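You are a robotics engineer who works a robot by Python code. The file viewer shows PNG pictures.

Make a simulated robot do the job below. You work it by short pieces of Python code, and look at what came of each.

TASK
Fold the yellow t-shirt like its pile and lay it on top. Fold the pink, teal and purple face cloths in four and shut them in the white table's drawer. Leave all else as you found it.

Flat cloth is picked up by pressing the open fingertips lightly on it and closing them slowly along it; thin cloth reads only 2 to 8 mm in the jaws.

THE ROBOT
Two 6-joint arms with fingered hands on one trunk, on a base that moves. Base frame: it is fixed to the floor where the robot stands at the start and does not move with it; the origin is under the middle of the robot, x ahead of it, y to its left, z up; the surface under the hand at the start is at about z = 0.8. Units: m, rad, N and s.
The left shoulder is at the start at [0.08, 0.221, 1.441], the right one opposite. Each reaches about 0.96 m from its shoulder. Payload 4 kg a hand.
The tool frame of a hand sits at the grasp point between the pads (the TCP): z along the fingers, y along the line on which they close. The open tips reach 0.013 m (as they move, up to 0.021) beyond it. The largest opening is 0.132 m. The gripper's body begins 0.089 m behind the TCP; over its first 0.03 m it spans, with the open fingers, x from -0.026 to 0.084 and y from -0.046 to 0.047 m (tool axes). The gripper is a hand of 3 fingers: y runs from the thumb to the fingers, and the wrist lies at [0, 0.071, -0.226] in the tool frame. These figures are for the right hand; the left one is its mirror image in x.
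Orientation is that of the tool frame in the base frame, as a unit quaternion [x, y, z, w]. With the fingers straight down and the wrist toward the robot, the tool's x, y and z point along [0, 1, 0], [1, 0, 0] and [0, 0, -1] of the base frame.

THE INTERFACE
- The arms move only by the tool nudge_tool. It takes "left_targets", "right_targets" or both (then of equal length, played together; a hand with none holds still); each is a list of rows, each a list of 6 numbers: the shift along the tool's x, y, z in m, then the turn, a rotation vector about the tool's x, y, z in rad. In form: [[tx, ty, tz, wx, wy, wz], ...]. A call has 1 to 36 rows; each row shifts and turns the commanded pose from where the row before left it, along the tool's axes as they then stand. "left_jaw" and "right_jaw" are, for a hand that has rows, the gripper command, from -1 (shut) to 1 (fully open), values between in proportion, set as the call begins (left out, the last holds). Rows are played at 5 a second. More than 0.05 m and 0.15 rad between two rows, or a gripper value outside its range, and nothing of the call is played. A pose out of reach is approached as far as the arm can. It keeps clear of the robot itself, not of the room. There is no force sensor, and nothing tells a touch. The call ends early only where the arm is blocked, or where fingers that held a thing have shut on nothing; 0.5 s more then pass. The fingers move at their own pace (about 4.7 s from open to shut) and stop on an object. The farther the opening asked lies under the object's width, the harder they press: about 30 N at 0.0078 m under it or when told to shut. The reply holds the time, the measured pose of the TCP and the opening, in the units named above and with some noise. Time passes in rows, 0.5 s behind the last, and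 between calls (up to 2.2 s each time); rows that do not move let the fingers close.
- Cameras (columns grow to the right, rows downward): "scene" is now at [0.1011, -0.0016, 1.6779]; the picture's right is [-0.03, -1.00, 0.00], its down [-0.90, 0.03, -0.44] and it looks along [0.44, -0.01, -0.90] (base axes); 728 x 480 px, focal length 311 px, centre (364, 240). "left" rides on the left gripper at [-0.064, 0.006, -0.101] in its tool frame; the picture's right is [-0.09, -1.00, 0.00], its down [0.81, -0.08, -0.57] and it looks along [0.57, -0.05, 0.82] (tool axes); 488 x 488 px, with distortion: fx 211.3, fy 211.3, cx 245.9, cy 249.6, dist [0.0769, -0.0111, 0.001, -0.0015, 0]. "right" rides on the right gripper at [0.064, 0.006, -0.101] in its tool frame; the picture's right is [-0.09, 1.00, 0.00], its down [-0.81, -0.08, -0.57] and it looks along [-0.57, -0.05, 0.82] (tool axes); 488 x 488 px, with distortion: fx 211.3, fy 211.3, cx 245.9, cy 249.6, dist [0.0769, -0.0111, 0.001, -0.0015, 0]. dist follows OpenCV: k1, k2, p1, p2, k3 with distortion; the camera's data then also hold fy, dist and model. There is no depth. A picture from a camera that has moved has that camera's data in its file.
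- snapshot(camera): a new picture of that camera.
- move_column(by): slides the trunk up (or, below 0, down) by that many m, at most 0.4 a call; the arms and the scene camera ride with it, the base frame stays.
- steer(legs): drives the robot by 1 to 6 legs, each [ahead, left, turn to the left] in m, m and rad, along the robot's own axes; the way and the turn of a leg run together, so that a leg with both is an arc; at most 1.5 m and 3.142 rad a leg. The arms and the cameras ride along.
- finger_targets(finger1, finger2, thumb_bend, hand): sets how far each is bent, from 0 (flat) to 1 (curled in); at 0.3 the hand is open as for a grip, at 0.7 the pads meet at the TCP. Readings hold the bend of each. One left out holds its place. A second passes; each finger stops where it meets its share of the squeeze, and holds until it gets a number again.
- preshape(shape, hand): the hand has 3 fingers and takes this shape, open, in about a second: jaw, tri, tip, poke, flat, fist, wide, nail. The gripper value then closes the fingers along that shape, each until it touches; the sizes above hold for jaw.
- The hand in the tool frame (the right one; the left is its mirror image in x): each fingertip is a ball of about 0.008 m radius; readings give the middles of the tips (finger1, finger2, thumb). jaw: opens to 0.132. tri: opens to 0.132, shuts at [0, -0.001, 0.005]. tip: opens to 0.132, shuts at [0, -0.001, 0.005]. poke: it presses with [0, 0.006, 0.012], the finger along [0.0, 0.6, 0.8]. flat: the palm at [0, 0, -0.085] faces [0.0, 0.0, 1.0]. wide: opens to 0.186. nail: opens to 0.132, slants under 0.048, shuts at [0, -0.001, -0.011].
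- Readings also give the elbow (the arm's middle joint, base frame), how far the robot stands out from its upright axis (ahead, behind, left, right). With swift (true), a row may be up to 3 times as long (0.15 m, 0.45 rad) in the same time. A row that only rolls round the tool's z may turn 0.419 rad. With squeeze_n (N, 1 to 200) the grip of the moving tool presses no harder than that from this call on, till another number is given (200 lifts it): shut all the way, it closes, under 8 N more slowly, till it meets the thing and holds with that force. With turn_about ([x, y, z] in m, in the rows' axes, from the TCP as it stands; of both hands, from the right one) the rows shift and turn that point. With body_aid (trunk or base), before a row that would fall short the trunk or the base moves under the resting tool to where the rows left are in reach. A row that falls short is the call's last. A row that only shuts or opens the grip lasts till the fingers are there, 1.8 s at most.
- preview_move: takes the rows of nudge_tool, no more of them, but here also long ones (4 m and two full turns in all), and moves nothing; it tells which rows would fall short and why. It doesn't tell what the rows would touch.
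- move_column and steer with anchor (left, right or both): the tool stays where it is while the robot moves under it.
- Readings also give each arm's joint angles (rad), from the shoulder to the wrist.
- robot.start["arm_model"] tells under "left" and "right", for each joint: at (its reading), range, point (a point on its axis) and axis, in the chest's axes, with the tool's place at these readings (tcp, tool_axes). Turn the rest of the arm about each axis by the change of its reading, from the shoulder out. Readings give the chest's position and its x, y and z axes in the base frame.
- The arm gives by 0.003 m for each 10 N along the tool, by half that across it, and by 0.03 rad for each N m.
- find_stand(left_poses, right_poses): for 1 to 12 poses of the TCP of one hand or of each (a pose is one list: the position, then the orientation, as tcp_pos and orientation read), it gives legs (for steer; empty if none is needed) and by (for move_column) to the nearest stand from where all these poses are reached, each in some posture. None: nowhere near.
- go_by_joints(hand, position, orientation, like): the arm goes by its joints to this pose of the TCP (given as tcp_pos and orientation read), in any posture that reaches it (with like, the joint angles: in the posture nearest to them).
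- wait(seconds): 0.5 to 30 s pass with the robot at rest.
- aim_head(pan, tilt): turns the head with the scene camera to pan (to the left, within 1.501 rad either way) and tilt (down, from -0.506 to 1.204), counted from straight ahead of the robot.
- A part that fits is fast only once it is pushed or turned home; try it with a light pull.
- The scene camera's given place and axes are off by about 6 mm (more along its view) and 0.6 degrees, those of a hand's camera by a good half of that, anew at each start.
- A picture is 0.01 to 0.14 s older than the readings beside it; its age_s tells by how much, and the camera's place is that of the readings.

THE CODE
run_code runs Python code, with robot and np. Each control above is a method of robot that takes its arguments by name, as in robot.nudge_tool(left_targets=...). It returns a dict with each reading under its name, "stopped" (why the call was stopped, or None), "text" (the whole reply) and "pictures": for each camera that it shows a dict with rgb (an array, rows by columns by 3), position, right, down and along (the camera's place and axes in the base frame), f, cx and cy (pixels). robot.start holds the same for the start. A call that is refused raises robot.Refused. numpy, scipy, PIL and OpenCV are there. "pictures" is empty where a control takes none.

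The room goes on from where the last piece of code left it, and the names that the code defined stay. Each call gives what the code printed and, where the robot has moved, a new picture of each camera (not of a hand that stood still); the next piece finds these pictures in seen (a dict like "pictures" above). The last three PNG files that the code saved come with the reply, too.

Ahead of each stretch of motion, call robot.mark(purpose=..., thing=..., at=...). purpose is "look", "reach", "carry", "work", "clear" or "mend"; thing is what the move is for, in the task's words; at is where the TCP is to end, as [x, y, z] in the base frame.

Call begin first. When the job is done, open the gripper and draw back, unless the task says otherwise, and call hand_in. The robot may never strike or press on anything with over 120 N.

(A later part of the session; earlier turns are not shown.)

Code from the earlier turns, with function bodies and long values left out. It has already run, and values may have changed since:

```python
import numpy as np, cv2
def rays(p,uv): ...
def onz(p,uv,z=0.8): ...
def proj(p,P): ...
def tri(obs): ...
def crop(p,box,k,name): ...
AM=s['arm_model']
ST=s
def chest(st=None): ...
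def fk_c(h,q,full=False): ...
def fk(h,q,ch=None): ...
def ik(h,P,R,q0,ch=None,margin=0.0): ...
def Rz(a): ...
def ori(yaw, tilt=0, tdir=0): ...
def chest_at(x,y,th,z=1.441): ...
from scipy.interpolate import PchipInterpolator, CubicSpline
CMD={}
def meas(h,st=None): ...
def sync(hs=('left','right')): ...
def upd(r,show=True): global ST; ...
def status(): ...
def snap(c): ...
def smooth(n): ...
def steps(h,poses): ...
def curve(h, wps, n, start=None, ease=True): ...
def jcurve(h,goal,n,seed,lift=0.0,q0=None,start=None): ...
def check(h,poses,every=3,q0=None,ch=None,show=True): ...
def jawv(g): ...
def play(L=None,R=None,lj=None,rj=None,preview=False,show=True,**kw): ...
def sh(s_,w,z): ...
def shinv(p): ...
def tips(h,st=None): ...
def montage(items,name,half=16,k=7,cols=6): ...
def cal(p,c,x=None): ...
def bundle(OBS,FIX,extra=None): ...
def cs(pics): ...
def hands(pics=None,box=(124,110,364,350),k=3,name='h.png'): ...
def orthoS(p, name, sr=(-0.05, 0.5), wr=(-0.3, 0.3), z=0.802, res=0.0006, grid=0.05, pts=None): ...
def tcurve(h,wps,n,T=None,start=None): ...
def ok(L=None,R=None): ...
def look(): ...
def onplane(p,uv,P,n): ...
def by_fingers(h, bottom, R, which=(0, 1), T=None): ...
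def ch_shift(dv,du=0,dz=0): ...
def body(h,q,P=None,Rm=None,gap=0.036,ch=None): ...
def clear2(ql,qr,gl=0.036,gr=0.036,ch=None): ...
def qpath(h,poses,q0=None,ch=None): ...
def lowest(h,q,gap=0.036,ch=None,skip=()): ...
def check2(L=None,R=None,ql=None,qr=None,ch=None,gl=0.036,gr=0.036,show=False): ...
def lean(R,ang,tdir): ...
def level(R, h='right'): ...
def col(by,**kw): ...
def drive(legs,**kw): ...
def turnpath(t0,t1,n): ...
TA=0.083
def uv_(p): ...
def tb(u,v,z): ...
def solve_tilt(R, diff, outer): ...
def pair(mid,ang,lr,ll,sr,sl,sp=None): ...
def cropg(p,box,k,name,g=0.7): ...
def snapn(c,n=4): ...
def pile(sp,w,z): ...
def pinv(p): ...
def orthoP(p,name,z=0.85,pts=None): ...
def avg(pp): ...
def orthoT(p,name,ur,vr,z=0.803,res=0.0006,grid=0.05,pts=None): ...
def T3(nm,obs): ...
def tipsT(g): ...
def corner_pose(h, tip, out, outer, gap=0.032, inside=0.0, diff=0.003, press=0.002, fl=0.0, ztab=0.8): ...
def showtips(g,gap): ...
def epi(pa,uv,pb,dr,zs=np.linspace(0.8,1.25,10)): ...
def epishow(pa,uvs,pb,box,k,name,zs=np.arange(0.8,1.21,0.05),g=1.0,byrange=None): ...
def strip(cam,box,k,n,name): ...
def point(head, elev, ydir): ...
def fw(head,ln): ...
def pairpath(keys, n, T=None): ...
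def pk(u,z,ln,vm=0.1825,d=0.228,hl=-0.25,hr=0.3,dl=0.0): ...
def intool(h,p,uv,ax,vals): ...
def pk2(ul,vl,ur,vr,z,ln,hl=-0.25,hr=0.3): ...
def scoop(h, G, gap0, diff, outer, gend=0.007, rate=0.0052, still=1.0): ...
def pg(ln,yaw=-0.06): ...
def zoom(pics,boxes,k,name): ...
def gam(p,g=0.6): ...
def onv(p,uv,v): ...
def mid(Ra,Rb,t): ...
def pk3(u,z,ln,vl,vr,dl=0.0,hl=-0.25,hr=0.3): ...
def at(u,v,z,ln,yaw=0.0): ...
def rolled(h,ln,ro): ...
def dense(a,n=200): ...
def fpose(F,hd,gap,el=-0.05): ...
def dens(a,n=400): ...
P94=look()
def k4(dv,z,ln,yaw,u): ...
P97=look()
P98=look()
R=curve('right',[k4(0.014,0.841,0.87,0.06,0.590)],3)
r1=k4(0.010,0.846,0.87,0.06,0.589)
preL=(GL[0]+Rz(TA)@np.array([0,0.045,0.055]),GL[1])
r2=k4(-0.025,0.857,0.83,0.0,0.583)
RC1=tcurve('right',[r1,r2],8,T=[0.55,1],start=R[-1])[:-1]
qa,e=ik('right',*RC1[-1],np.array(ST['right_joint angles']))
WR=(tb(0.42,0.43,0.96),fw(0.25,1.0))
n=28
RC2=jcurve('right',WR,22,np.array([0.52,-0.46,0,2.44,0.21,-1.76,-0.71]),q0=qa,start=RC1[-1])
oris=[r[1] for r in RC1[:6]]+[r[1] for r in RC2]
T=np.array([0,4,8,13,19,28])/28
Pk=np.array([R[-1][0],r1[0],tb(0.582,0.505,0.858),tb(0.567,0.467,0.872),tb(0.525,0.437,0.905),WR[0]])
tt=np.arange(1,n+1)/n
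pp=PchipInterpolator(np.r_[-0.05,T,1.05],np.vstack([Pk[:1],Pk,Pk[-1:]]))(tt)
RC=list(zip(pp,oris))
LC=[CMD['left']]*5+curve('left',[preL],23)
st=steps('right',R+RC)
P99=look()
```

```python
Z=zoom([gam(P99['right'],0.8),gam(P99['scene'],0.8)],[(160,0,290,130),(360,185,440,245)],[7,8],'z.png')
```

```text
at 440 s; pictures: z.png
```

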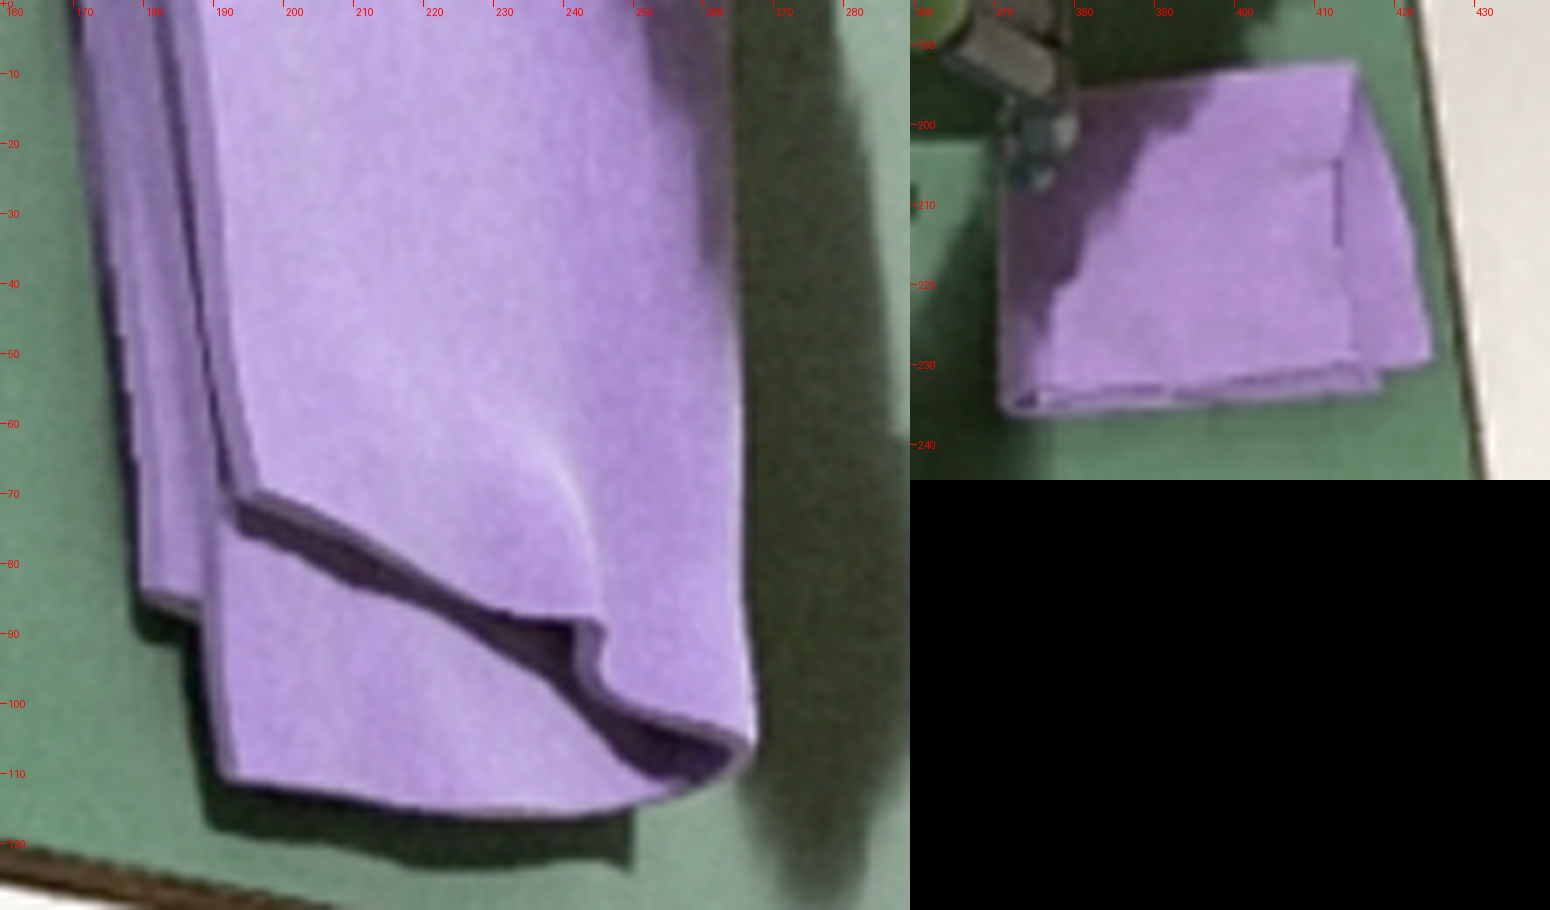

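```python
sync()
GL=corner_pose('left',(0.582,0.670),np.pi/2,'thumb',gap=0.04,inside=-0.011,diff=0.013,press=0.001)
L=curve('left',[(GL[0]+[0,0.004,0.02],GL[1]),GL],8)
check2(L,None,gl=0.04,gr=0.028)
robot.mark(purpose='reach',thing='purple face cloth',at=GL[0].tolist())
play(L,None,lj=0.04)
P100=look()
print(np.round([uv_(t) for t in tips('left')],4))
Z=zoom([gam(P100['left'],0.7),gam(P100['right'],0.7)],[(140,120,380,330),(140,0,300,130)],[4,4],'z.png')
```

```text
left err 0.0mm@5 dq 0.05 margin 0.08(j5) low (0.798, 'tip') umax 0.640 vmin 0.587 top 1.17 end [-0.52, 0.58, 0.0, 0.97, -0.38, -1.76, -1.08]
clearance (0.199, 'wrist', 'tip') @ 7
left p [0.5264 0.7002 0.8217] dp(mm) [0.6 0.1 3.2] drot [ 0.001 -0.002  0.004] gap 0.04 q [-0.52, 0.56, 0.0, 1.0, -0.38, -1.78, -1.08]
right p [0.3812 0.4628 0.9594] dp(mm) [-0.7  0.2  0.3] drot [0. 0. 0.] gap 0.0288 q [0.49, -0.41, 0.0, 2.41, 0.21, -1.77, -0.67]
t 442.1 base [-0.0567, 0.707, 0.085] chest z 1.3928
[[0.571 0.626 0.824]
 [0.595 0.625 0.825]
 [0.582 0.681 0.81 ]]
at 442 s; pictures: scene, left, z.png
```

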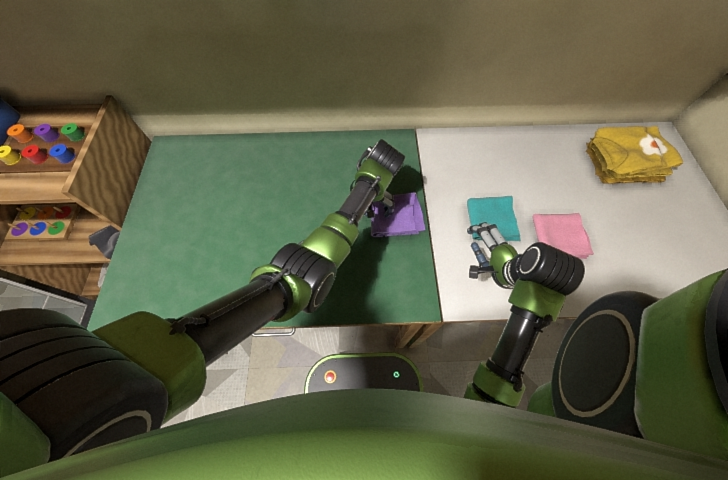

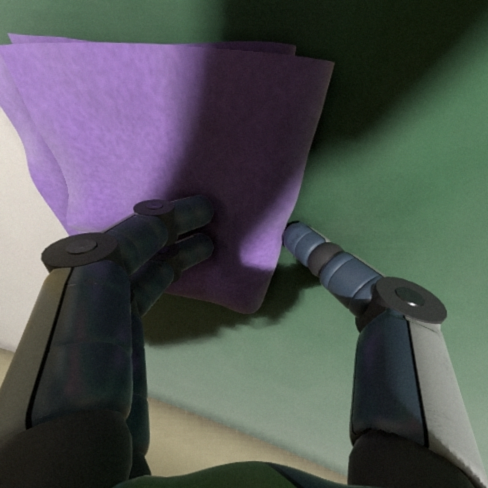

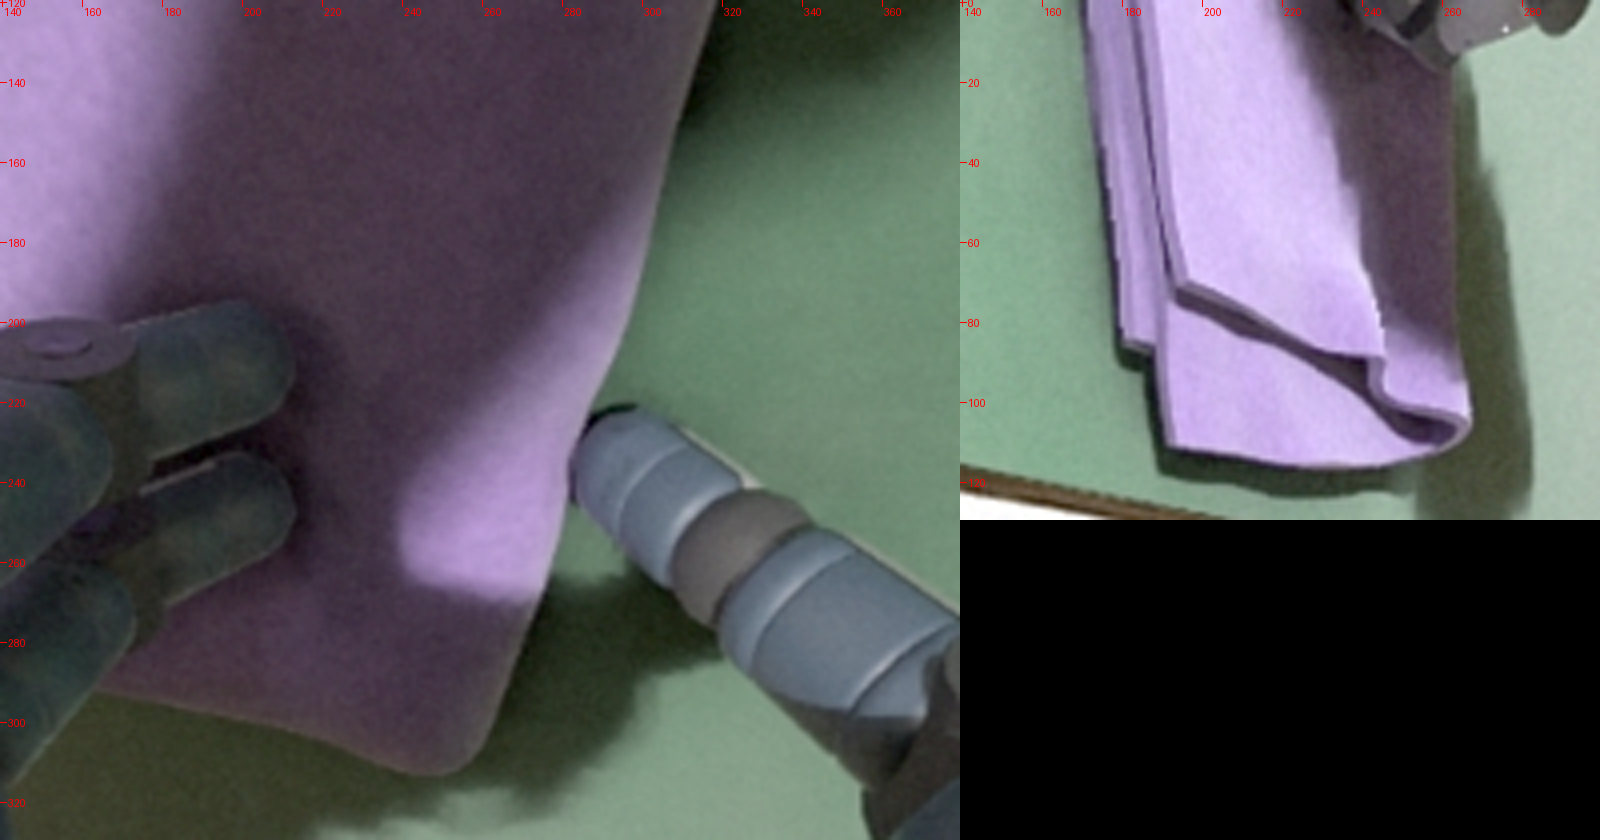

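```python
rows=scoop('left',GL,0.04,0.013,'thumb',gend=0.012);rows+=[rows[-1]]*3
pl,Rl=rows[-1]
up=curve('left',[(pl+Rz(TA)@np.array([0,-0.008,0.04]),Rl)],4,start=rows[-1])
check2(rows+up,None,gl=0.012,gr=0.028)
print(uv_(pl),np.round(Rz(-TA)@Rl,2),np.linalg.norm(steps('left',rows)[:,3:],axis=1).round(3))
```

```text
left err 0.0mm@4 dq 0.06 margin 0.23(j5) low (0.799, 'tip') umax 0.640 vmin 0.586 top 1.15 end [-0.47, 0.52, 0.0, 1.17, -0.18, -1.78, -1.13]
clearance (0.198, 'wrist', 'tip') @ 0
[0.582 0.64  0.818] [[ 1.   -0.   -0.  ]
 [-0.   -0.88 -0.48]
 [ 0.    0.48 -0.88]] [0.006 0.032 0.04  0.05  0.07  0.036 0.    0.    0.   ]
at 442 s; pictures: none, as the robot has not moved
```

```python
play(rows,None,lj=0.0)
play(up,None)
P101=look()
print(ST['left_fingertips'])
Z=zoom([gam(P101['left'],0.7),gam(P101['right'],0.7)],[(120,100,380,340),(140,0,300,130)],[4,4],'z.png')
```

```text
left p [0.5288 0.6855 0.8199] dp(mm) [ 1.9 -1.   2.2] drot [ 0.001 -0.008 -0.   ] gap 0.013 q [-0.46, 0.5, 0.0, 1.1, -0.18, -1.68, -1.12]
right p [0.3822 0.4622 0.959 ] dp(mm) [ 0.3 -0.4 -0.1] drot [0.001 0.001 0.001] gap 0.0288 q [0.48, -0.41, 0.0, 2.41, 0.21, -1.77, -0.67]
t 444.3 base [-0.0567, 0.707, 0.085] chest z 1.3926
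left p [0.5275 0.678  0.858 ] dp(mm) [-0.1 -0.5  0.3] drot [ 0.002 -0.003  0.001] gap 0.013 q [-0.47, 0.5, 0.0, 1.21, -0.18, -1.79, -1.13]
right p [0.382  0.4625 0.9591] dp(mm) [ 0.1 -0.1  0. ] drot [0.001 0.001 0.001] gap 0.0288 q [0.49, -0.41, 0.0, 2.41, 0.21, -1.77, -0.67]
t 445.6 base [-0.0567, 0.707, 0.085] chest z 1.3927
[[-0.0116, 0.011, 0.0043], [0.0116, 0.0098, 0.0058], [0.0002, -0.0143, 0.0028]]
at 446 s; pictures: scene, left, z.png
```

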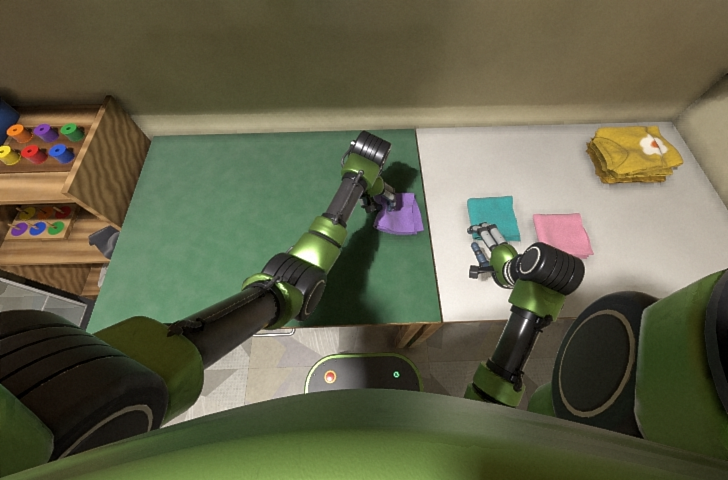

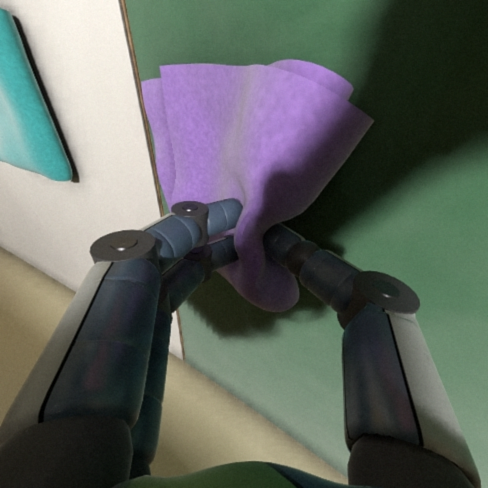

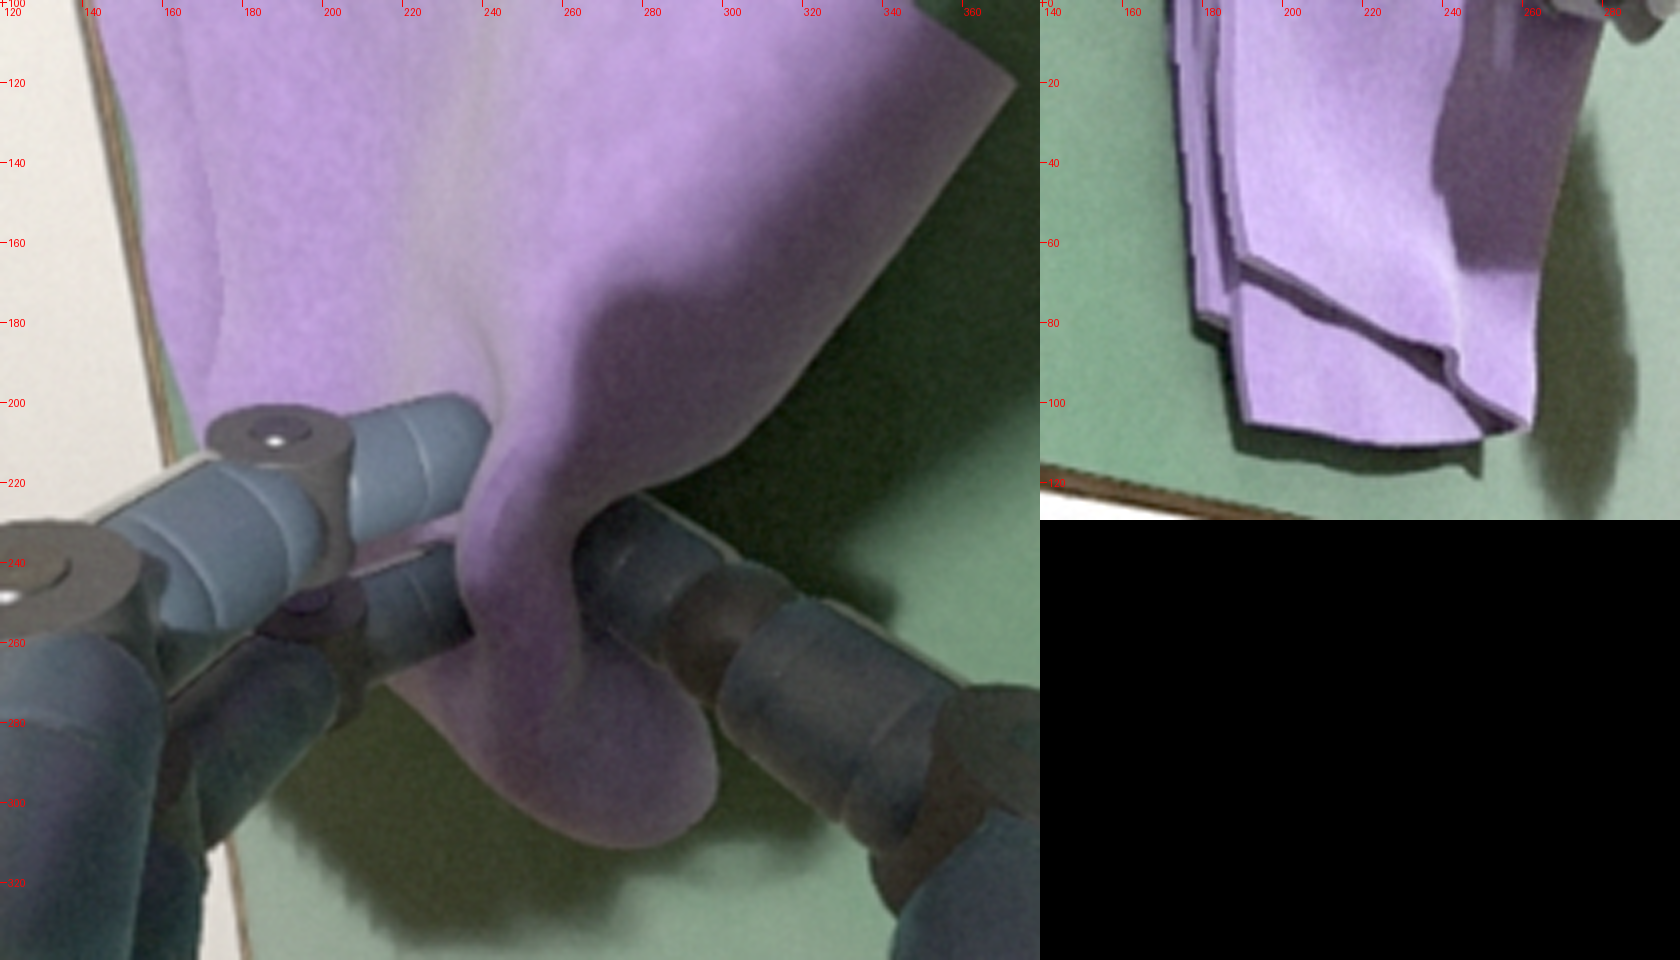

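```python
print({k:v for k,v in ST.items() if 'stand' in k or 'chest' in k or 'elbow' in k})
Z=zoom([gam(P94['right'],0.6),gam(P97['right'],0.6),gam(P98['right'],0.6)],[(170,380,370,488),(170,330,370,470),(150,320,350,470)],[3,3,3],'z.png')
```

```text
{'left_elbow': [0.203, 0.855, 1.082], 'right_elbow': [-0.063, 0.541, 1.034], 'stands out': [0.63, 0.29, 0.32, 0.38], 'chest position': [-0.0539, 0.7086, 1.3927], 'chest axes': [[0.9966, 0.0827, -0.0018], [-0.0827, 0.9966, 0.0007], [0.0019, -0.0006, 1.0]]}
at 446 s; pictures: z.png
```

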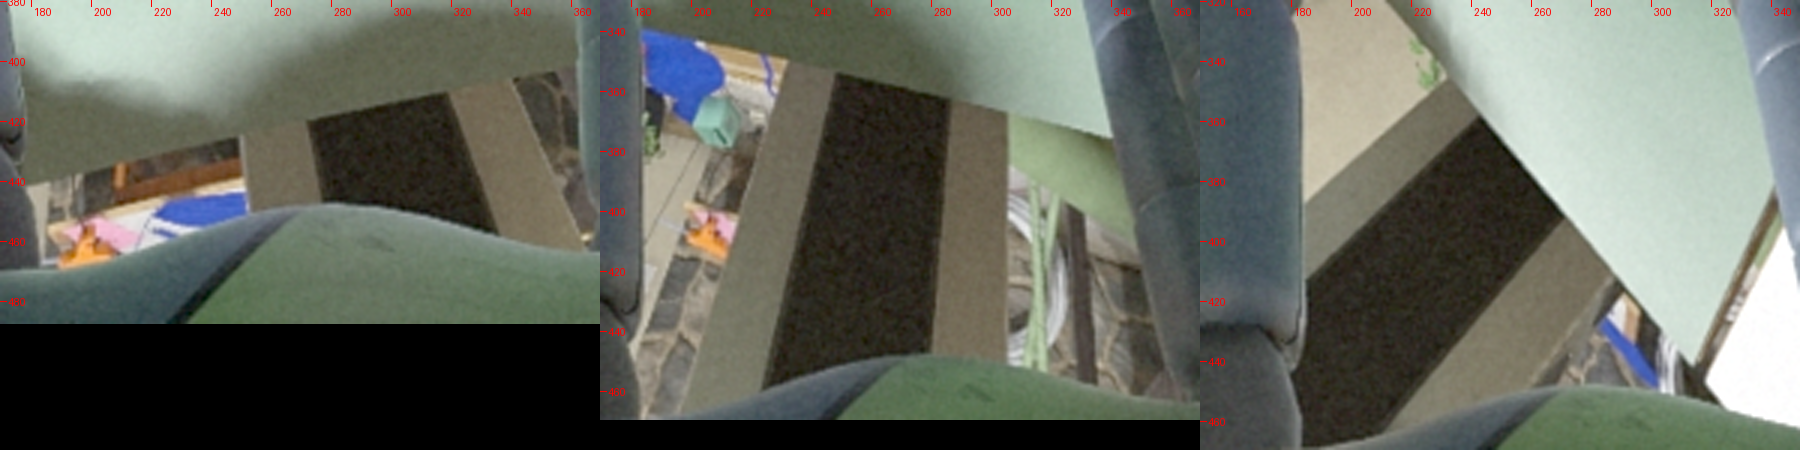

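```python
def plan_x(obs):
    A=np.zeros((2,2));b=np.zeros(2);zs=[]
    for p,uv in obs:
        d=rays(p,np.array(uv))[0];o=np.array(p['position']);e=d[:2]/np.linalg.norm(d[:2]);M=np.eye(2)-np.outer(e,e);A+=M;b+=M@o[:2]
    X=np.linalg.solve(A,b)
    for p,uv in obs:
        d=rays(p,np.array(uv))[0];o=np.array(p['position']);zs.append(round(o[2]+d[2]*np.linalg.norm(X-o[:2])/np.linalg.norm(d[:2]),2))
    return uv_(np.r_[X,0])[:2],zs
print(plan_x([Z(314,160),Z(812,190),Z(1400,193)]),plan_x([Z(472,160),Z(943,200),Z(1480,315)]))
print(plan_x([Z(243,170),Z(752,180),Z(1380,140)]),plan_x([Z(548,160),Z(1008,220),Z(1560,345)]))
print(uv_(np.r_[ST['robot x, y, heading'][:2],0]))
```

```text
(array([-0.061,  0.776]), [np.float64(0.73), np.float64(0.75), np.float64(0.83)]) (array([-0.056,  0.651]), [np.float64(0.75), np.float64(0.73), np.float64(0.83)])
(array([-0.069,  0.837]), [np.float64(0.72), np.float64(0.75), np.float64(0.81)]) (array([-0.057,  0.591]), [np.float64(0.76), np.float64(0.73), np.float64(0.79)])
[0.002 0.709 0.   ]
at 446 s; pictures: none, as the robot has not moved
```

```python
ub,vb=uv_(np.r_[ST['robot x, y, heading'][:2],0])[:2]
def lp(ln,yaw=0.0): return fw(-np.pi/2+yaw,ln)
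def ikm(h,P,Rr,seeds,ch):
    b=min((ik(h,P,Rr,np.array(s,float),ch) for s in seeds),key=lambda x:round(x[1],4))
    return np.round(b[0],2).tolist(),round(b[1],3)
SL=[[-0.47,0.5,0,1.2,-0.18,-1.79,-1.13],[-0.9,-0.3,0,1.5,0,-1.0,-0.7]];SR=[[0.49,-0.41,0,2.41,0.21,-1.77,-0.67],[0,-0.5,0,1.5,0,-1.2,0]]
print(np.array(AM['left']['range']))
for us,vs in [(-0.10,0.16),(-0.14,0.12)]:
  ch=ch_shift(vs-vb,us-ub,0);print('stand',us,vs)
  for nm,h,P,Rr in [('handle',"right",tb(0.235,0.04,0.73),fw(0,1.1)),('pulled','right',tb(0.02,0.04,0.73),fw(0,1.1)),('pulled','right',tb(0.02,0.04,0.73),fw(0,0.7)),
    ('teal','left',tb(0.555,0.355,0.82),lp(0.28)),('pink','left',tb(0.495,0.167,0.82),lp(0.28)),
    ('slotR','left',tb(0.15,-0.09,0.71),lp(0.45)),('slotRhi','left',tb(0.15,-0.15,0.92),lp(0.6)),('slotL','left',tb(0.15,0.22,0.71),lp(0.45)),('slotLhi','left',tb(0.15,0.15,0.92),lp(0.6)),('carry','left',tb(0.40,0.26,0.98),lp(0.8,0.3))]:
    print(' ',nm,ikm(h,P,Rr,SL if h=='left' else SR,ch))
```

```text
[[-1.8675  1.8675]
 [-1.1519  2.1642]
 [ 0.      0.    ]
 [ 0.0349  2.5656]
 [-2.8623  2.8623]
 [-2.0071  2.0071]
 [-3.002   3.002 ]]
stand -0.1 0.16
  handle ([-0.85, -0.57, 0.0, 1.76, -0.37, -0.95, 1.02], np.float64(0.0))
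  pulled ([0.66, -1.13, 0.0, 1.73, 0.73, -0.37, -1.32], np.float64(0.0))
  pulled ([-1.87, -0.69, 0.0, 1.99, 0.03, -1.3, 1.86], np.float64(0.015))
  teal ([-0.06, 0.58, 0.0, 0.97, -0.42, -1.58, -1.51], np.float64(0.0))
  pink ([-0.4, 0.52, 0.0, 1.07, -0.39, -1.75, -1.21], np.float64(0.0))
  slotR ([-1.2, 0.28, 0.0, 1.1, -0.09, -1.62, -0.37], np.float64(0.0))
  slotRhi ([-1.21, 0.34, 0.0, 1.6, -0.03, -2.01, -0.37], np.float64(0.009))
  slotL ([-0.64, -0.42, 0.0, 1.83, -0.2, -1.56, -0.91], np.float64(0.0))
  slotLhi ([-0.75, -0.38, 0.0, 2.37, -0.07, -2.01, -0.85], np.float64(0.017))
  carry ([-0.03, 0.07, 0.0, 2.04, 0.13, -2.01, -1.18], np.float64(0.028))
stand -0.14 0.12
  handle ([-0.83, -0.44, 0.0, 1.69, -0.35, -1.01, 0.98], np.float64(0.0))
  pulled ([1.01, -1.14, 0.0, 1.73, 0.76, -0.5, -1.67], np.float64(0.0))
  pulled ([-1.64, -0.61, 0.0, 1.95, 0.0, -1.34, 1.64], np.float64(0.0))
  teal ([0.01, 0.76, 0.0, 0.65, -0.42, -1.42, -1.52], np.float64(0.0))
  pink ([-0.31, 0.61, 0.0, 0.92, -0.4, -1.66, -1.27], np.float64(0.0))
  slotR ([-1.08, 0.22, 0.0, 1.19, -0.11, -1.63, -0.48], np.float64(0.0))
  slotRhi ([-1.1, 0.27, 0.0, 1.68, -0.04, -2.01, -0.49], np.float64(0.014))
  slotL ([-0.39, -0.38, 0.0, 1.8, -0.23, -1.53, -1.15], np.float64(0.0))
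  slotLhi ([-0.52, -0.35, 0.0, 2.35, -0.08, -2.01, -1.09], np.float64(0.015))
  carry ([0.06, 0.19, 0.0, 1.9, 0.13, -2.01, -1.28], np.float64(0.024))
at 446 s; pictures: none, as the robot has not moved
```

```python
CL=(tb(ub+0.53,vb+0.08,0.975),lp(0.85,0.5))
L=curve('left',[(tb(0.575,0.655,0.925),mid(CMD['left'][1],CL[1],0.4)),CL],14)
check2(L,None,gl=0.013,gr=0.028)
print(np.linalg.norm(steps('left',L)[:,3:],axis=1).round(3))
```

```text
left err 8.9mm@11 dq 0.10 margin 0.00(j5) low (0.842, 'tip') umax 0.639 vmin 0.603 top 1.23 end [-0.09, 0.11, 0.0, 2.0, 0.15, -2.01, -0.91]
clearance (0.21, 'finger', 'tip') @ 1
[0.011 0.034 0.057 0.068 0.068 0.05  0.049 0.049 0.049 0.049 0.049 0.041
 0.025 0.008]
at 446 s; pictures: none, as the robot has not moved
```

```python
CL=(tb(ub+0.54,vb+0.08,0.965),lp(0.92,0.7))
L=curve('left',[(tb(0.575,0.655,0.92),mid(CMD['left'][1],CL[1],0.4)),CL],14)
ql_,_=check2(L,None,gl=0.013,gr=0.028)
assert ql_[5]>-1.99
robot.mark(purpose='carry',thing='purple face cloth',at=CL[0].tolist())
play(L,None)
P102=look()
Z=zoom([gam(P102['scene'],0.8),gam(P102['right'],0.8)],[(280,160,400,260),(120,0,320,130)],[6,4],'z.png')
```

```text
left err 0.0mm@0 dq 0.10 margin 0.05(j5) low (0.841, 'tip') umax 0.639 vmin 0.603 top 1.22 end [-0.1, 0.06, 0.0, 2.03, 0.17, -1.92, -0.7]
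clearance (0.209, 'finger', 'tip') @ 1
left p [0.4741 0.8313 0.9649] dp(mm) [-0.6  0.1 -0.1] drot [ 0.    -0.005 -0.002] gap 0.0137 q [-0.1, 0.05, 0.0, 2.05, 0.16, -1.92, -0.7]
right p [0.3819 0.463  0.9593] dp(mm) [0.  0.4 0.2] drot [0. 0. 0.] gap 0.0288 q [0.48, -0.41, 0.0, 2.41, 0.21, -1.77, -0.67]
t 448.9 base [-0.0567, 0.707, 0.085] chest z 1.3927
at 449 s; pictures: scene, left, z.png
```

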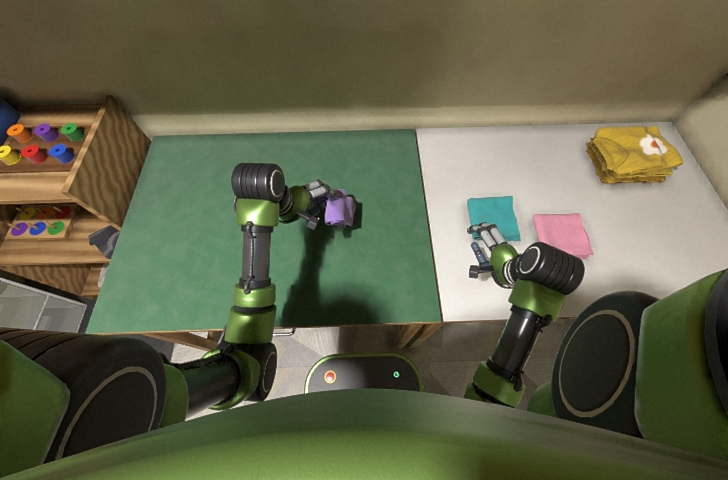

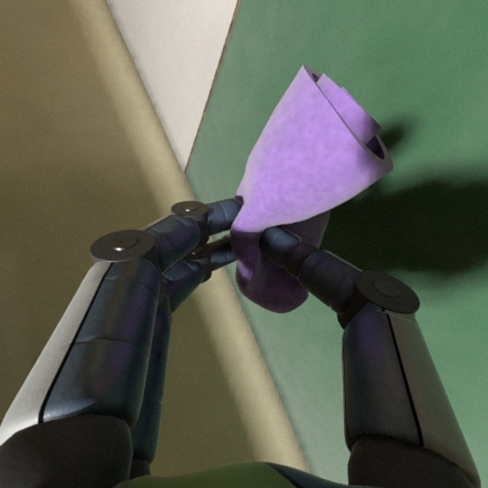

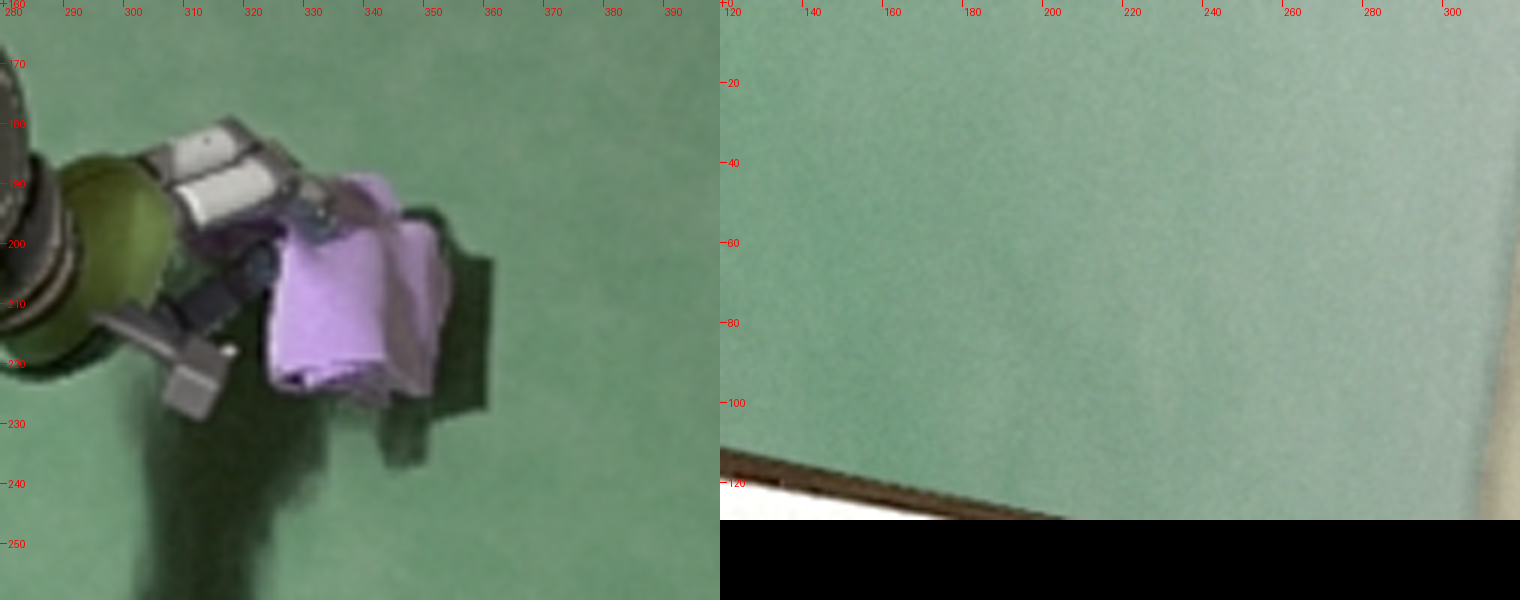

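```python
robot.mark(purpose='carry',thing='purple face cloth',at=tb(0.42,0.24,0.965).tolist())
drive([[-0.125,-0.28,-0.002],[0.0,-0.27,0.0]])
P103=look()
print(uv_(np.r_[ST['robot x, y, heading'][:2],0]),uv_(meas('left')[0]),uv_(meas('right')[0]))
Z=zoom([gam(P103['scene'],0.7)],[(280,230,560,370)],[5],'z.png')
```

```text
left p [0.3946 0.2678 0.9647] dp(mm) [-0.6  0.1 -0.1] drot [ 0.    -0.005 -0.002] gap 0.0137 q [-0.1, 0.05, 0.0, 2.05, 0.17, -1.92, -0.7]
right p [ 0.3002 -0.1003  0.959 ] dp(mm) [0.  0.4 0.2] drot [-0. -0.  0.] gap 0.0288 q [0.48, -0.41, 0.0, 2.41, 0.21, -1.77, -0.67]
t 453.6 base [-0.139, 0.1491, 0.073] chest z 1.3927
[-0.126  0.16   0.   ] [0.415 0.234 0.965] [ 0.291 -0.125  0.959]
at 454 s; pictures: scene, right, left, z.png
```

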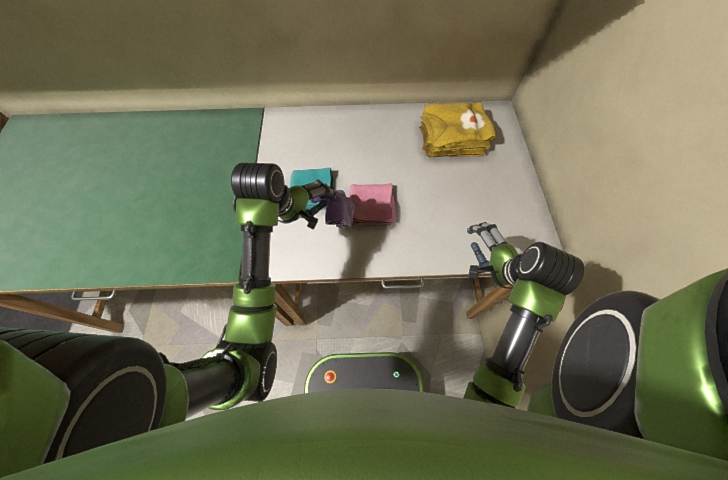

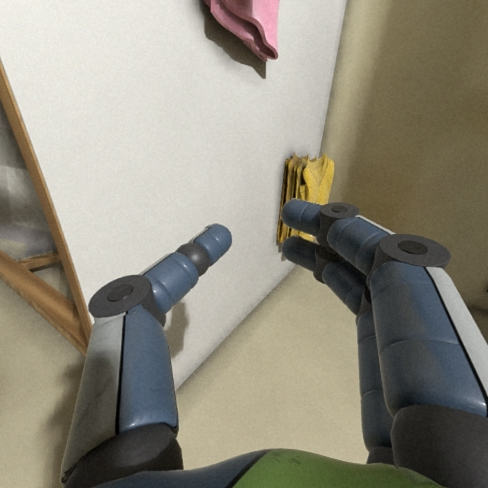

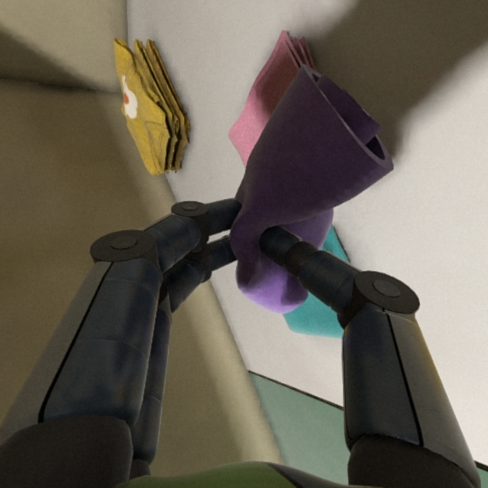

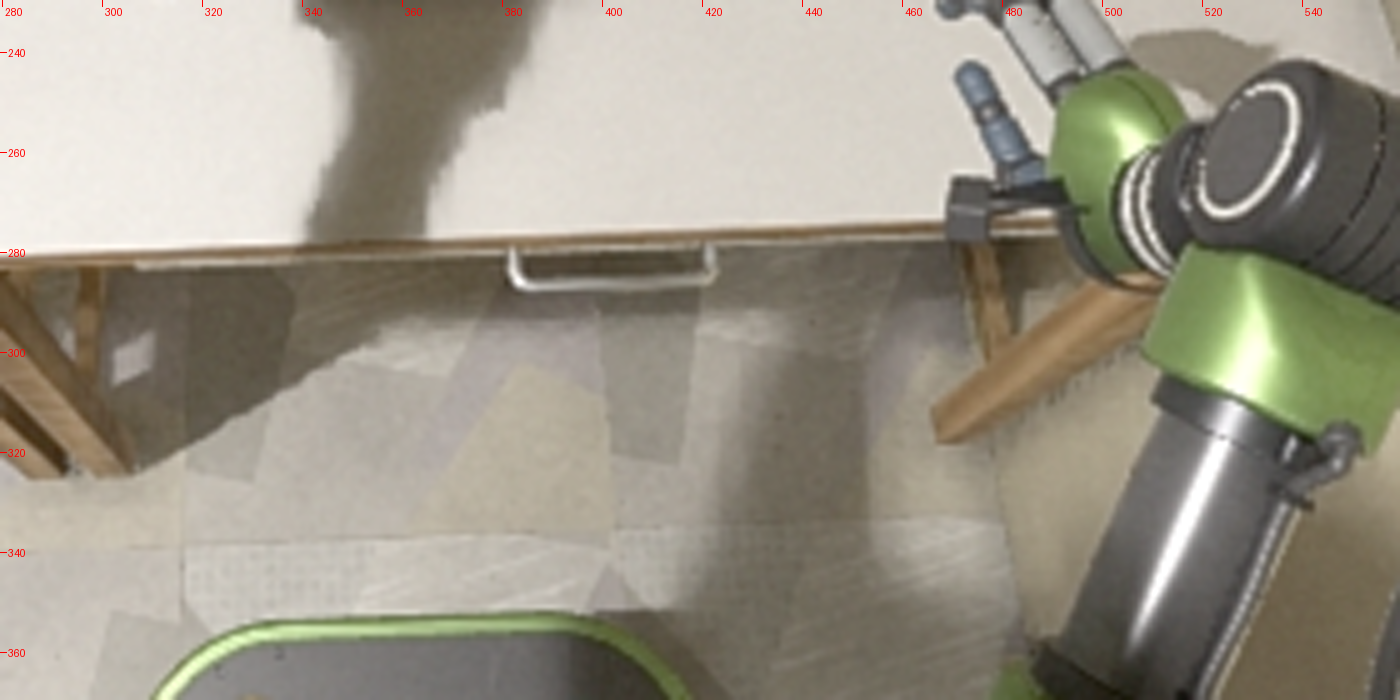

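```python
for z in (0.70,0.73,0.76):
    print(z,[np.round(uv_(onz(P103['scene'],np.array(Z(*p)[1]),z)[0]),3).tolist() for p in [(520,286),(712,279),(135,269),(1060,233)]])
print('edge',[np.round(uv_(onz(P103['scene'],np.array(Z(*p)[1]),0.8)[0]),3).tolist() for p in [(130,255),(600,237),(940,224)]])
Hc=tb(0.235,0.04,0.73)
for k,v in list(globals().items()):
    if k[0]=='P' and k[1:].isdigit() and isinstance(v,dict):
        for c in v:
            try:
                p=v[c];d=Hc-np.array(p['position'])
                if d@np.array(p['along'])>0.2*np.linalg.norm(d):
                    x=proj(p,Hc)[0];h_,w_=p['rgb'].shape[:2]
                    if 0<x[0]<w_ and 0<x[1]<h_ and uv_(np.array(p['position']))[0]<0.235: print(k,c,x.round(0),np.round(uv_(np.array(p['position'])),2),end=' | ')
            except Exception as e: pass
```

```text
0.7 [[0.26, 0.083, 0.7], [0.261, -0.037, 0.7], [0.279, 0.323, 0.7], [0.284, -0.261, 0.7]]
0.73 [[0.251, 0.085, 0.73], [0.252, -0.031, 0.73], [0.269, 0.317, 0.73], [0.274, -0.247, 0.73]]
0.76 [[0.242, 0.087, 0.76], [0.242, -0.025, 0.76], [0.259, 0.312, 0.76], [0.264, -0.234, 0.76]]
edge [[0.254, 0.308, 0.8], [0.256, 0.044, 0.8], [0.258, -0.149, 0.8]]
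P0 scene [342. 342.] [ 0.1  -0.01  1.68] | P1 scene [414. 341.] [0.11 0.19 1.68] | P2 scene [413. 341.] [0.11 0.19 1.68] | P3 scene [412. 340.] [0.1  0.19 1.68] | P4 scene [412. 339.] [0.1  0.19 1.68] | P5 scene [412. 339.] [0.1  0.19 1.68] | P6 scene [412. 339.] [0.1  0.19 1.68] | P7 scene [412. 340.] [0.1  0.19 1.68] | P8 scene [412. 339.] [0.1  0.19 1.68] | P9 scene [412. 340.] [0.1  0.19 1.68] | P10 scene [412. 340.] [0.1  0.19 1.68] | P11 scene [412. 339.] [0.1  0.19 1.68] | P12 scene [412. 340.] [0.1  0.19 1.68] | P13 scene [412. 340.] [0.1  0.19 1.68] | P14 scene [407. 344.] [0.1  0.19 1.78] | P15 scene [407. 344.] [0.1  0.19 1.78] | P16 scene [407. 344.] [0.1  0.19 1.78] | P17 scene [412. 340.] [0.1  0.19 1.68] | P18 scene [412. 339.] [0.1  0.19 1.68] | P19 scene [412. 340.] [0.1  0.19 1.68] | P20 scene [323. 361.] [ 0.16 -0.07  1.68] | P21 scene [322. 361.] [ 0.16 -0.08  1.68] | P22 scene [322. 361.] [ 0.15 -0.08  1.68] | P23 scene [496. 324.] [0.07 0.44 1.68] | P24 scene [496. 324.] [0.06 0.45 1.68] | P25 scene [496. 324.] [0.06 0.45 1.68] | P26 scene [496. 324.] [0.06 0.45 1.68] | P27 scene [496. 324.] [0.06 0.45 1.68] | P28 scene [496. 324.] [0.06 0.45 1.68] | P29 scene [496. 324.] [0.06 0.45 1.68] | P30 scene [496. 324.] [0.06 0.44 1.68] | P31 scene [496. 324.] [0.07 0.44 1.68] | P32 scene [496. 324.] [0.06 0.44 1.68] | P33 scene [409. 309.] [0.01 0.19 1.68] | P34 scene [409. 309.] [0.01 0.19 1.68] | P35 scene [409. 309.] [0.02 0.19 1.68] | P36 scene [408. 309.] [0.01 0.19 1.68] | P37 scene [408. 309.] [0.01 0.19 1.68] | P38 scene [408. 309.] [0.01 0.19 1.68] | P39 scene [409. 309.] [0.01 0.19 1.68] | P40 scene [409. 309.] [0.01 0.19 1.68] | P41 scene [409. 309.] [0.01 0.19 1.68] | P42 scene [408. 309.] [0.01 0.19 1.68] | P43 scene [500. 325.] [0.07 0.46 1.68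] | P44 scene [500. 325.] [0.07 0.46 1.68] | P45 scene [500. 325.] [0.07 0.46 1.68] | P46 scene [500. 325.] [0.07 0.46 1.68] | P47 scene [506. 323.] [0.07 0.46 1.64] | P48 scene [505. 322.] [0.07 0.46 1.64] | P49 scene [506. 322.] [0.07 0.46 1.64] | P50 scene [505. 322.] [0.07 0.46 1.64] | P51 scene [505. 322.] [0.07 0.46 1.64] | P52 scene [505. 322.] [0.07 0.46 1.64] | P53 scene [505. 323.] [0.07 0.46 1.64] | P54 scene [505. 323.] [0.07 0.46 1.64] | P55 scene [505. 323.] [0.07 0.46 1.64] | P56 scene [505. 323.] [0.07 0.46 1.64] | P57 scene [505. 323.] [0.07 0.46 1.64] | P58 scene [505. 323.] [0.07 0.46 1.64] | P59 scene [505. 322.] [0.07 0.46 1.64] | P60 scene [505. 323.] [0.07 0.46 1.64] | P61 scene [505. 322.] [0.07 0.46 1.64] | P62 scene [505. 322.] [0.07 0.46 1.64] | P63 scene [505. 322.] [0.07 0.46 1.64] | P64 scene [506. 322.] [0.07 0.46 1.64] | P65 scene [505. 322.] [0.07 0.46 1.64] | P66 scene [505. 322.] [0.07 0.46 1.64] | P67 scene [505. 322.] [0.07 0.46 1.64] | P68 scene [636. 320.] [0.1  0.71 1.49] | P69 scene [636. 319.] [0.1  0.71 1.49] | P70 scene [636. 320.] [0.1  0.71 1.49] | P71 scene [587. 332.] [0.1  0.71 1.68] | P72 scene [587. 332.] [0.1  0.71 1.68] | P73 scene [587. 333.] [0.1  0.71 1.68] | P74 scene [587. 333.] [0.1  0.71 1.68] | P75 scene [587. 333.] [0.1  0.71 1.68] | P76 scene [587. 333.] [0.1  0.71 1.68] | P77 scene [587. 333.] [0.1  0.71 1.68] | P78 scene [587. 333.] [0.1  0.71 1.68] | P79 scene [587. 333.] [0.1  0.71 1.68] | P80 scene [587. 333.] [0.1  0.71 1.68] | P81 scene [587. 332.] [0.1  0.71 1.68] | P82 scene [587. 332.] [0.1  0.71 1.68] | P83 scene [587. 332.] [0.1  0.71 1.68] | P84 scene [587. 332.] [0.1  0.71 1.68] | P85 scene [587. 332.] [0.1  0.71 1.68] | P86 scene [587. 332.] [0.1  0.71 1.68] | P87 scene [587. 333.] [0.1  0.71 1.68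] | P88 scene [587. 333.] [0.1  0.71 1.68] | P89 scene [587. 332.] [0.1  0.71 1.68] | P90 scene [587. 332.] [0.1  0.71 1.68] | P91 scene [587. 333.] [0.1  0.71 1.68] | P92 scene [587. 332.] [0.1  0.71 1.68] | P93 scene [587. 332.] [0.1  0.71 1.68] | P94 scene [587. 332.] [0.1  0.71 1.68] | P95 scene [587. 333.] [0.1  0.71 1.68] | P96 scene [587. 333.] [0.1  0.71 1.68] | P97 scene [587. 333.] [0.1  0.71 1.68] | P98 scene [597. 330.] [0.1  0.71 1.63] | P99 scene [597. 330.] [0.1  0.71 1.63] | P100 scene [597. 330.] [0.1  0.71 1.63] | P101 scene [597. 330.] [0.1  0.71 1.63] | P102 scene [597. 330.] [0.1  0.71 1.63] | P103 scene [399. 291.] [-0.03  0.16  1.63] |
at 454 s; pictures: none, as the robot has not moved
```

```python
ub,vb=uv_(np.r_[ST['robot x, y, heading'][:2],0])[:2]
def lpf(ln,yaw=0.0,fl=0.0): return lean(fw(-np.pi/2+yaw,ln),fl,TA)
for us,vs in [(-0.20,0.16),(-0.22,0.16),(-0.22,0.11),(-0.24,0.13)]:
  ch=ch_shift(vs-vb,us-ub,0);print('stand',us,vs)
  path=[(tb(u,0.03,0.73),fw(0,ln)) for u,ln in zip(np.linspace(0.25,0.005,20),np.linspace(1.2,1.0,20))]
  q0_,e=ik('right',*path[0],np.array([-0.5,-0.4,0,1.7,-0.3,-1,0.6]),ch)
  Q,E=qpath('right',path,q0_,ch);print('  pull',Q[0].round(2),Q[-1].round(2),round(E.max(),4),'dq',np.abs(np.diff(Q,axis=0)).max().round(2), 'vmin',min(uv_(a[0])[1]-a[1] for a in body('right',Q[-1],gap=0.02,ch=ch)).round(3))
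  for nm,h,P,Rr in [('teal','left',tb(0.555,0.355,0.82),lpf(0.28,0,0.1)),('teal','left',tb(0.555,0.355,0.82),lpf(0.28,0,0.25)),('pink','left',tb(0.495,0.167,0.82),lpf(0.28,0,0.1)),
    ('slotR','left',tb(0.16,-0.09,0.71),lp(0.45)),('slotRhi','left',tb(0.16,-0.17,0.92),lp(0.7,0.1)),('slotL','left',tb(0.16,0.22,0.71),lp(0.45)),('slotLhi','left',tb(0.16,0.15,0.92),lp(0.7,0.1))]:
    print(' ',nm,ikm(h,P,Rr,SL if h=='left' else SR,ch))
```

```text
stand -0.2 0.16
  pull [-0.46 -0.37  0.    1.59 -0.3  -0.79  0.62] [-1.84 -0.68  0.    1.86 -0.3  -1.27  1.94] 0.0 dq 0.12 vmin -0.321
  teal ([-0.04, 0.99, 0.0, 0.21, -0.47, -1.14, -1.32], np.float64(0.012))
  teal ([-0.04, 0.77, 0.0, 0.6, -0.46, -1.19, -1.33], np.float64(0.0))
  pink ([-0.35, 0.86, 0.0, 0.45, -0.43, -1.39, -1.1], np.float64(0.0))
  slotR ([-0.99, 0.45, 0.0, 0.84, -0.13, -1.51, -0.55], np.float64(0.0))
  slotRhi ([-1.03, 0.44, 0.0, 1.43, 0.0, -1.88, -0.43], np.float64(0.0))
  slotL ([-0.42, -0.18, 0.0, 1.64, -0.22, -1.57, -1.14], np.float64(0.0))
  slotLhi ([-0.46, -0.16, 0.0, 2.19, 0.01, -2.01, -1.0], np.float64(0.006))
stand -0.22 0.16
  pull [-0.42 -0.33  0.    1.56 -0.28 -0.79  0.57] [-1.63 -0.69  0.    1.86 -0.32 -1.21  1.74] 0.0 dq 0.12 vmin -0.33
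  teal ([-0.04, 0.99, 0.0, 0.21, -0.47, -1.12, -1.31], np.float64(0.027))
  teal ([-0.04, 0.97, 0.0, 0.21, -0.51, -1.01, -1.23], np.float64(0.004))
  pink ([-0.34, 0.98, 0.0, 0.21, -0.45, -1.27, -1.05], np.float64(0.01))
  slotR ([-0.96, 0.5, 0.0, 0.76, -0.14, -1.47, -0.58], np.float64(0.0))
  slotRhi ([-1.0, 0.47, 0.0, 1.39, 0.0, -1.86, -0.46], np.float64(0.0))
  slotL ([-0.39, -0.13, 0.0, 1.6, -0.23, -1.57, -1.16], np.float64(0.0))
  slotLhi ([-0.44, -0.12, 0.0, 2.14, 0.01, -2.01, -1.03], np.float64(0.007))
stand -0.22 0.11
  pull [-0.61 -0.26  0.    1.51 -0.37 -0.86  0.79] [-1.61 -0.57  0.    1.81 -0.31 -1.27  1.7 ] 0.0 dq 0.08 vmin -0.342
  teal ([0.03, 0.99, 0.0, 0.21, -0.47, -1.09, -1.38], np.float64(0.027))
  teal ([0.04, 0.97, 0.0, 0.21, -0.5, -0.98, -1.31], np.float64(0.003))
  pink ([-0.26, 0.92, 0.0, 0.34, -0.44, -1.31, -1.15], np.float64(0.0))
  slotR ([-0.9, 0.34, 0.0, 1.01, -0.15, -1.56, -0.65], np.float64(0.0))
  slotRhi ([-0.95, 0.36, 0.0, 1.56, 0.0, -1.92, -0.52], np.float64(0.0))
  slotL ([-0.24, -0.17, 0.0, 1.64, -0.24, -1.53, -1.31], np.float64(0.0))
  slotLhi ([-0.29, -0.16, 0.0, 2.19, 0.01, -2.01, -1.17], np.float64(0.007))
stand -0.24 0.13
  pull [-0.5  -0.25  0.    1.5  -0.31 -0.83  0.65] [-1.45 -0.61  0.    1.83 -0.32 -1.2   1.56] 0.0 dq 0.09 vmin -0.336
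  teal ([0.01, 1.0, 0.0, 0.21, -0.47, -1.09, -1.34], np.float64(0.042))
  teal ([0.0, 0.98, 0.0, 0.21, -0.51, -0.98, -1.27], np.float64(0.018))
  pink ([-0.28, 0.99, 0.0, 0.21, -0.45, -1.24, -1.1], np.float64(0.017))
  slotR ([-0.9, 0.45, 0.0, 0.85, -0.15, -1.5, -0.64], np.float64(0.0))
  slotRhi ([-0.94, 0.44, 0.0, 1.45, 0.0, -1.88, -0.53], np.float64(0.0))
  slotL ([-0.28, -0.11, 0.0, 1.57, -0.24, -1.54, -1.27], np.float64(0.0))
  slotLhi ([-0.33, -0.1, 0.0, 2.12, 0.01, -2.01, -1.13], np.float64(0.007))
at 454 s; pictures: none, as the robot has not moved
```

```python
robot.mark(purpose='reach',thing="white table's drawer",at=tb(0.21,-0.145,0.959).tolist())
drive([[-0.08,-0.02,0.005]])
P104=look()
ub,vb=uv_(np.r_[ST['robot x, y, heading'][:2],0])[:2]
print(ub,vb,uv_(meas('left')[0]),uv_(meas('right')[0]))
Z=zoom([gam(P104['scene'],0.7),gam(P103['scene'],0.7)],[(290,235,450,290),(370,265,440,300)],[6,6],'z.png')
```

```text
STOPPED: stopped in leg 1: the robot was blocked (the scanner: something stands in the base's way); the commanded pose is now the measured one
left p [0.3658 0.2593 0.9647] dp(mm) [-0.6  0.1 -0.1] drot [ 0.    -0.005 -0.002] gap 0.0137 q [-0.1, 0.05, 0.0, 2.05, 0.17, -1.92, -0.7]
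right p [ 0.2721 -0.1089  0.9592] dp(mm) [0.  0.4 0.2] drot [ 0.  0. -0.] gap 0.0288 q [0.48, -0.41, 0.0, 2.41, 0.21, -1.77, -0.67]
t 456.7 base [-0.167, 0.1378, 0.079] chest z 1.3927
clock: 456.7
left_tcp_pos: [0.3658, 0.2593, 0.9647]
left_orientation: [0.829, 0.339, 0.169, 0.412]
left_finger_gap: 0.0137
left_shape: jaw
left_bend: [0.68, 0.69, 0.65]
left_fingertips: [[-0.0116, 0.011, 0.0043], [0.0116, 0.0098, 0.0058], [-0.0005, -0.0127, 0.0004]]
left_joint angles: [-0.103, 0.049, 0.0, 2.046, 0.166, -1.923, -0.7]
left_elbow: [-0.047, 0.364, 1.02]
right_tcp_pos: [0.2721, -0.1089
-0.155 0.151 [0.386 0.228 0.965] [ 0.262 -0.131  0.959]
at 457 s; pictures: scene, right, left, z.png
```

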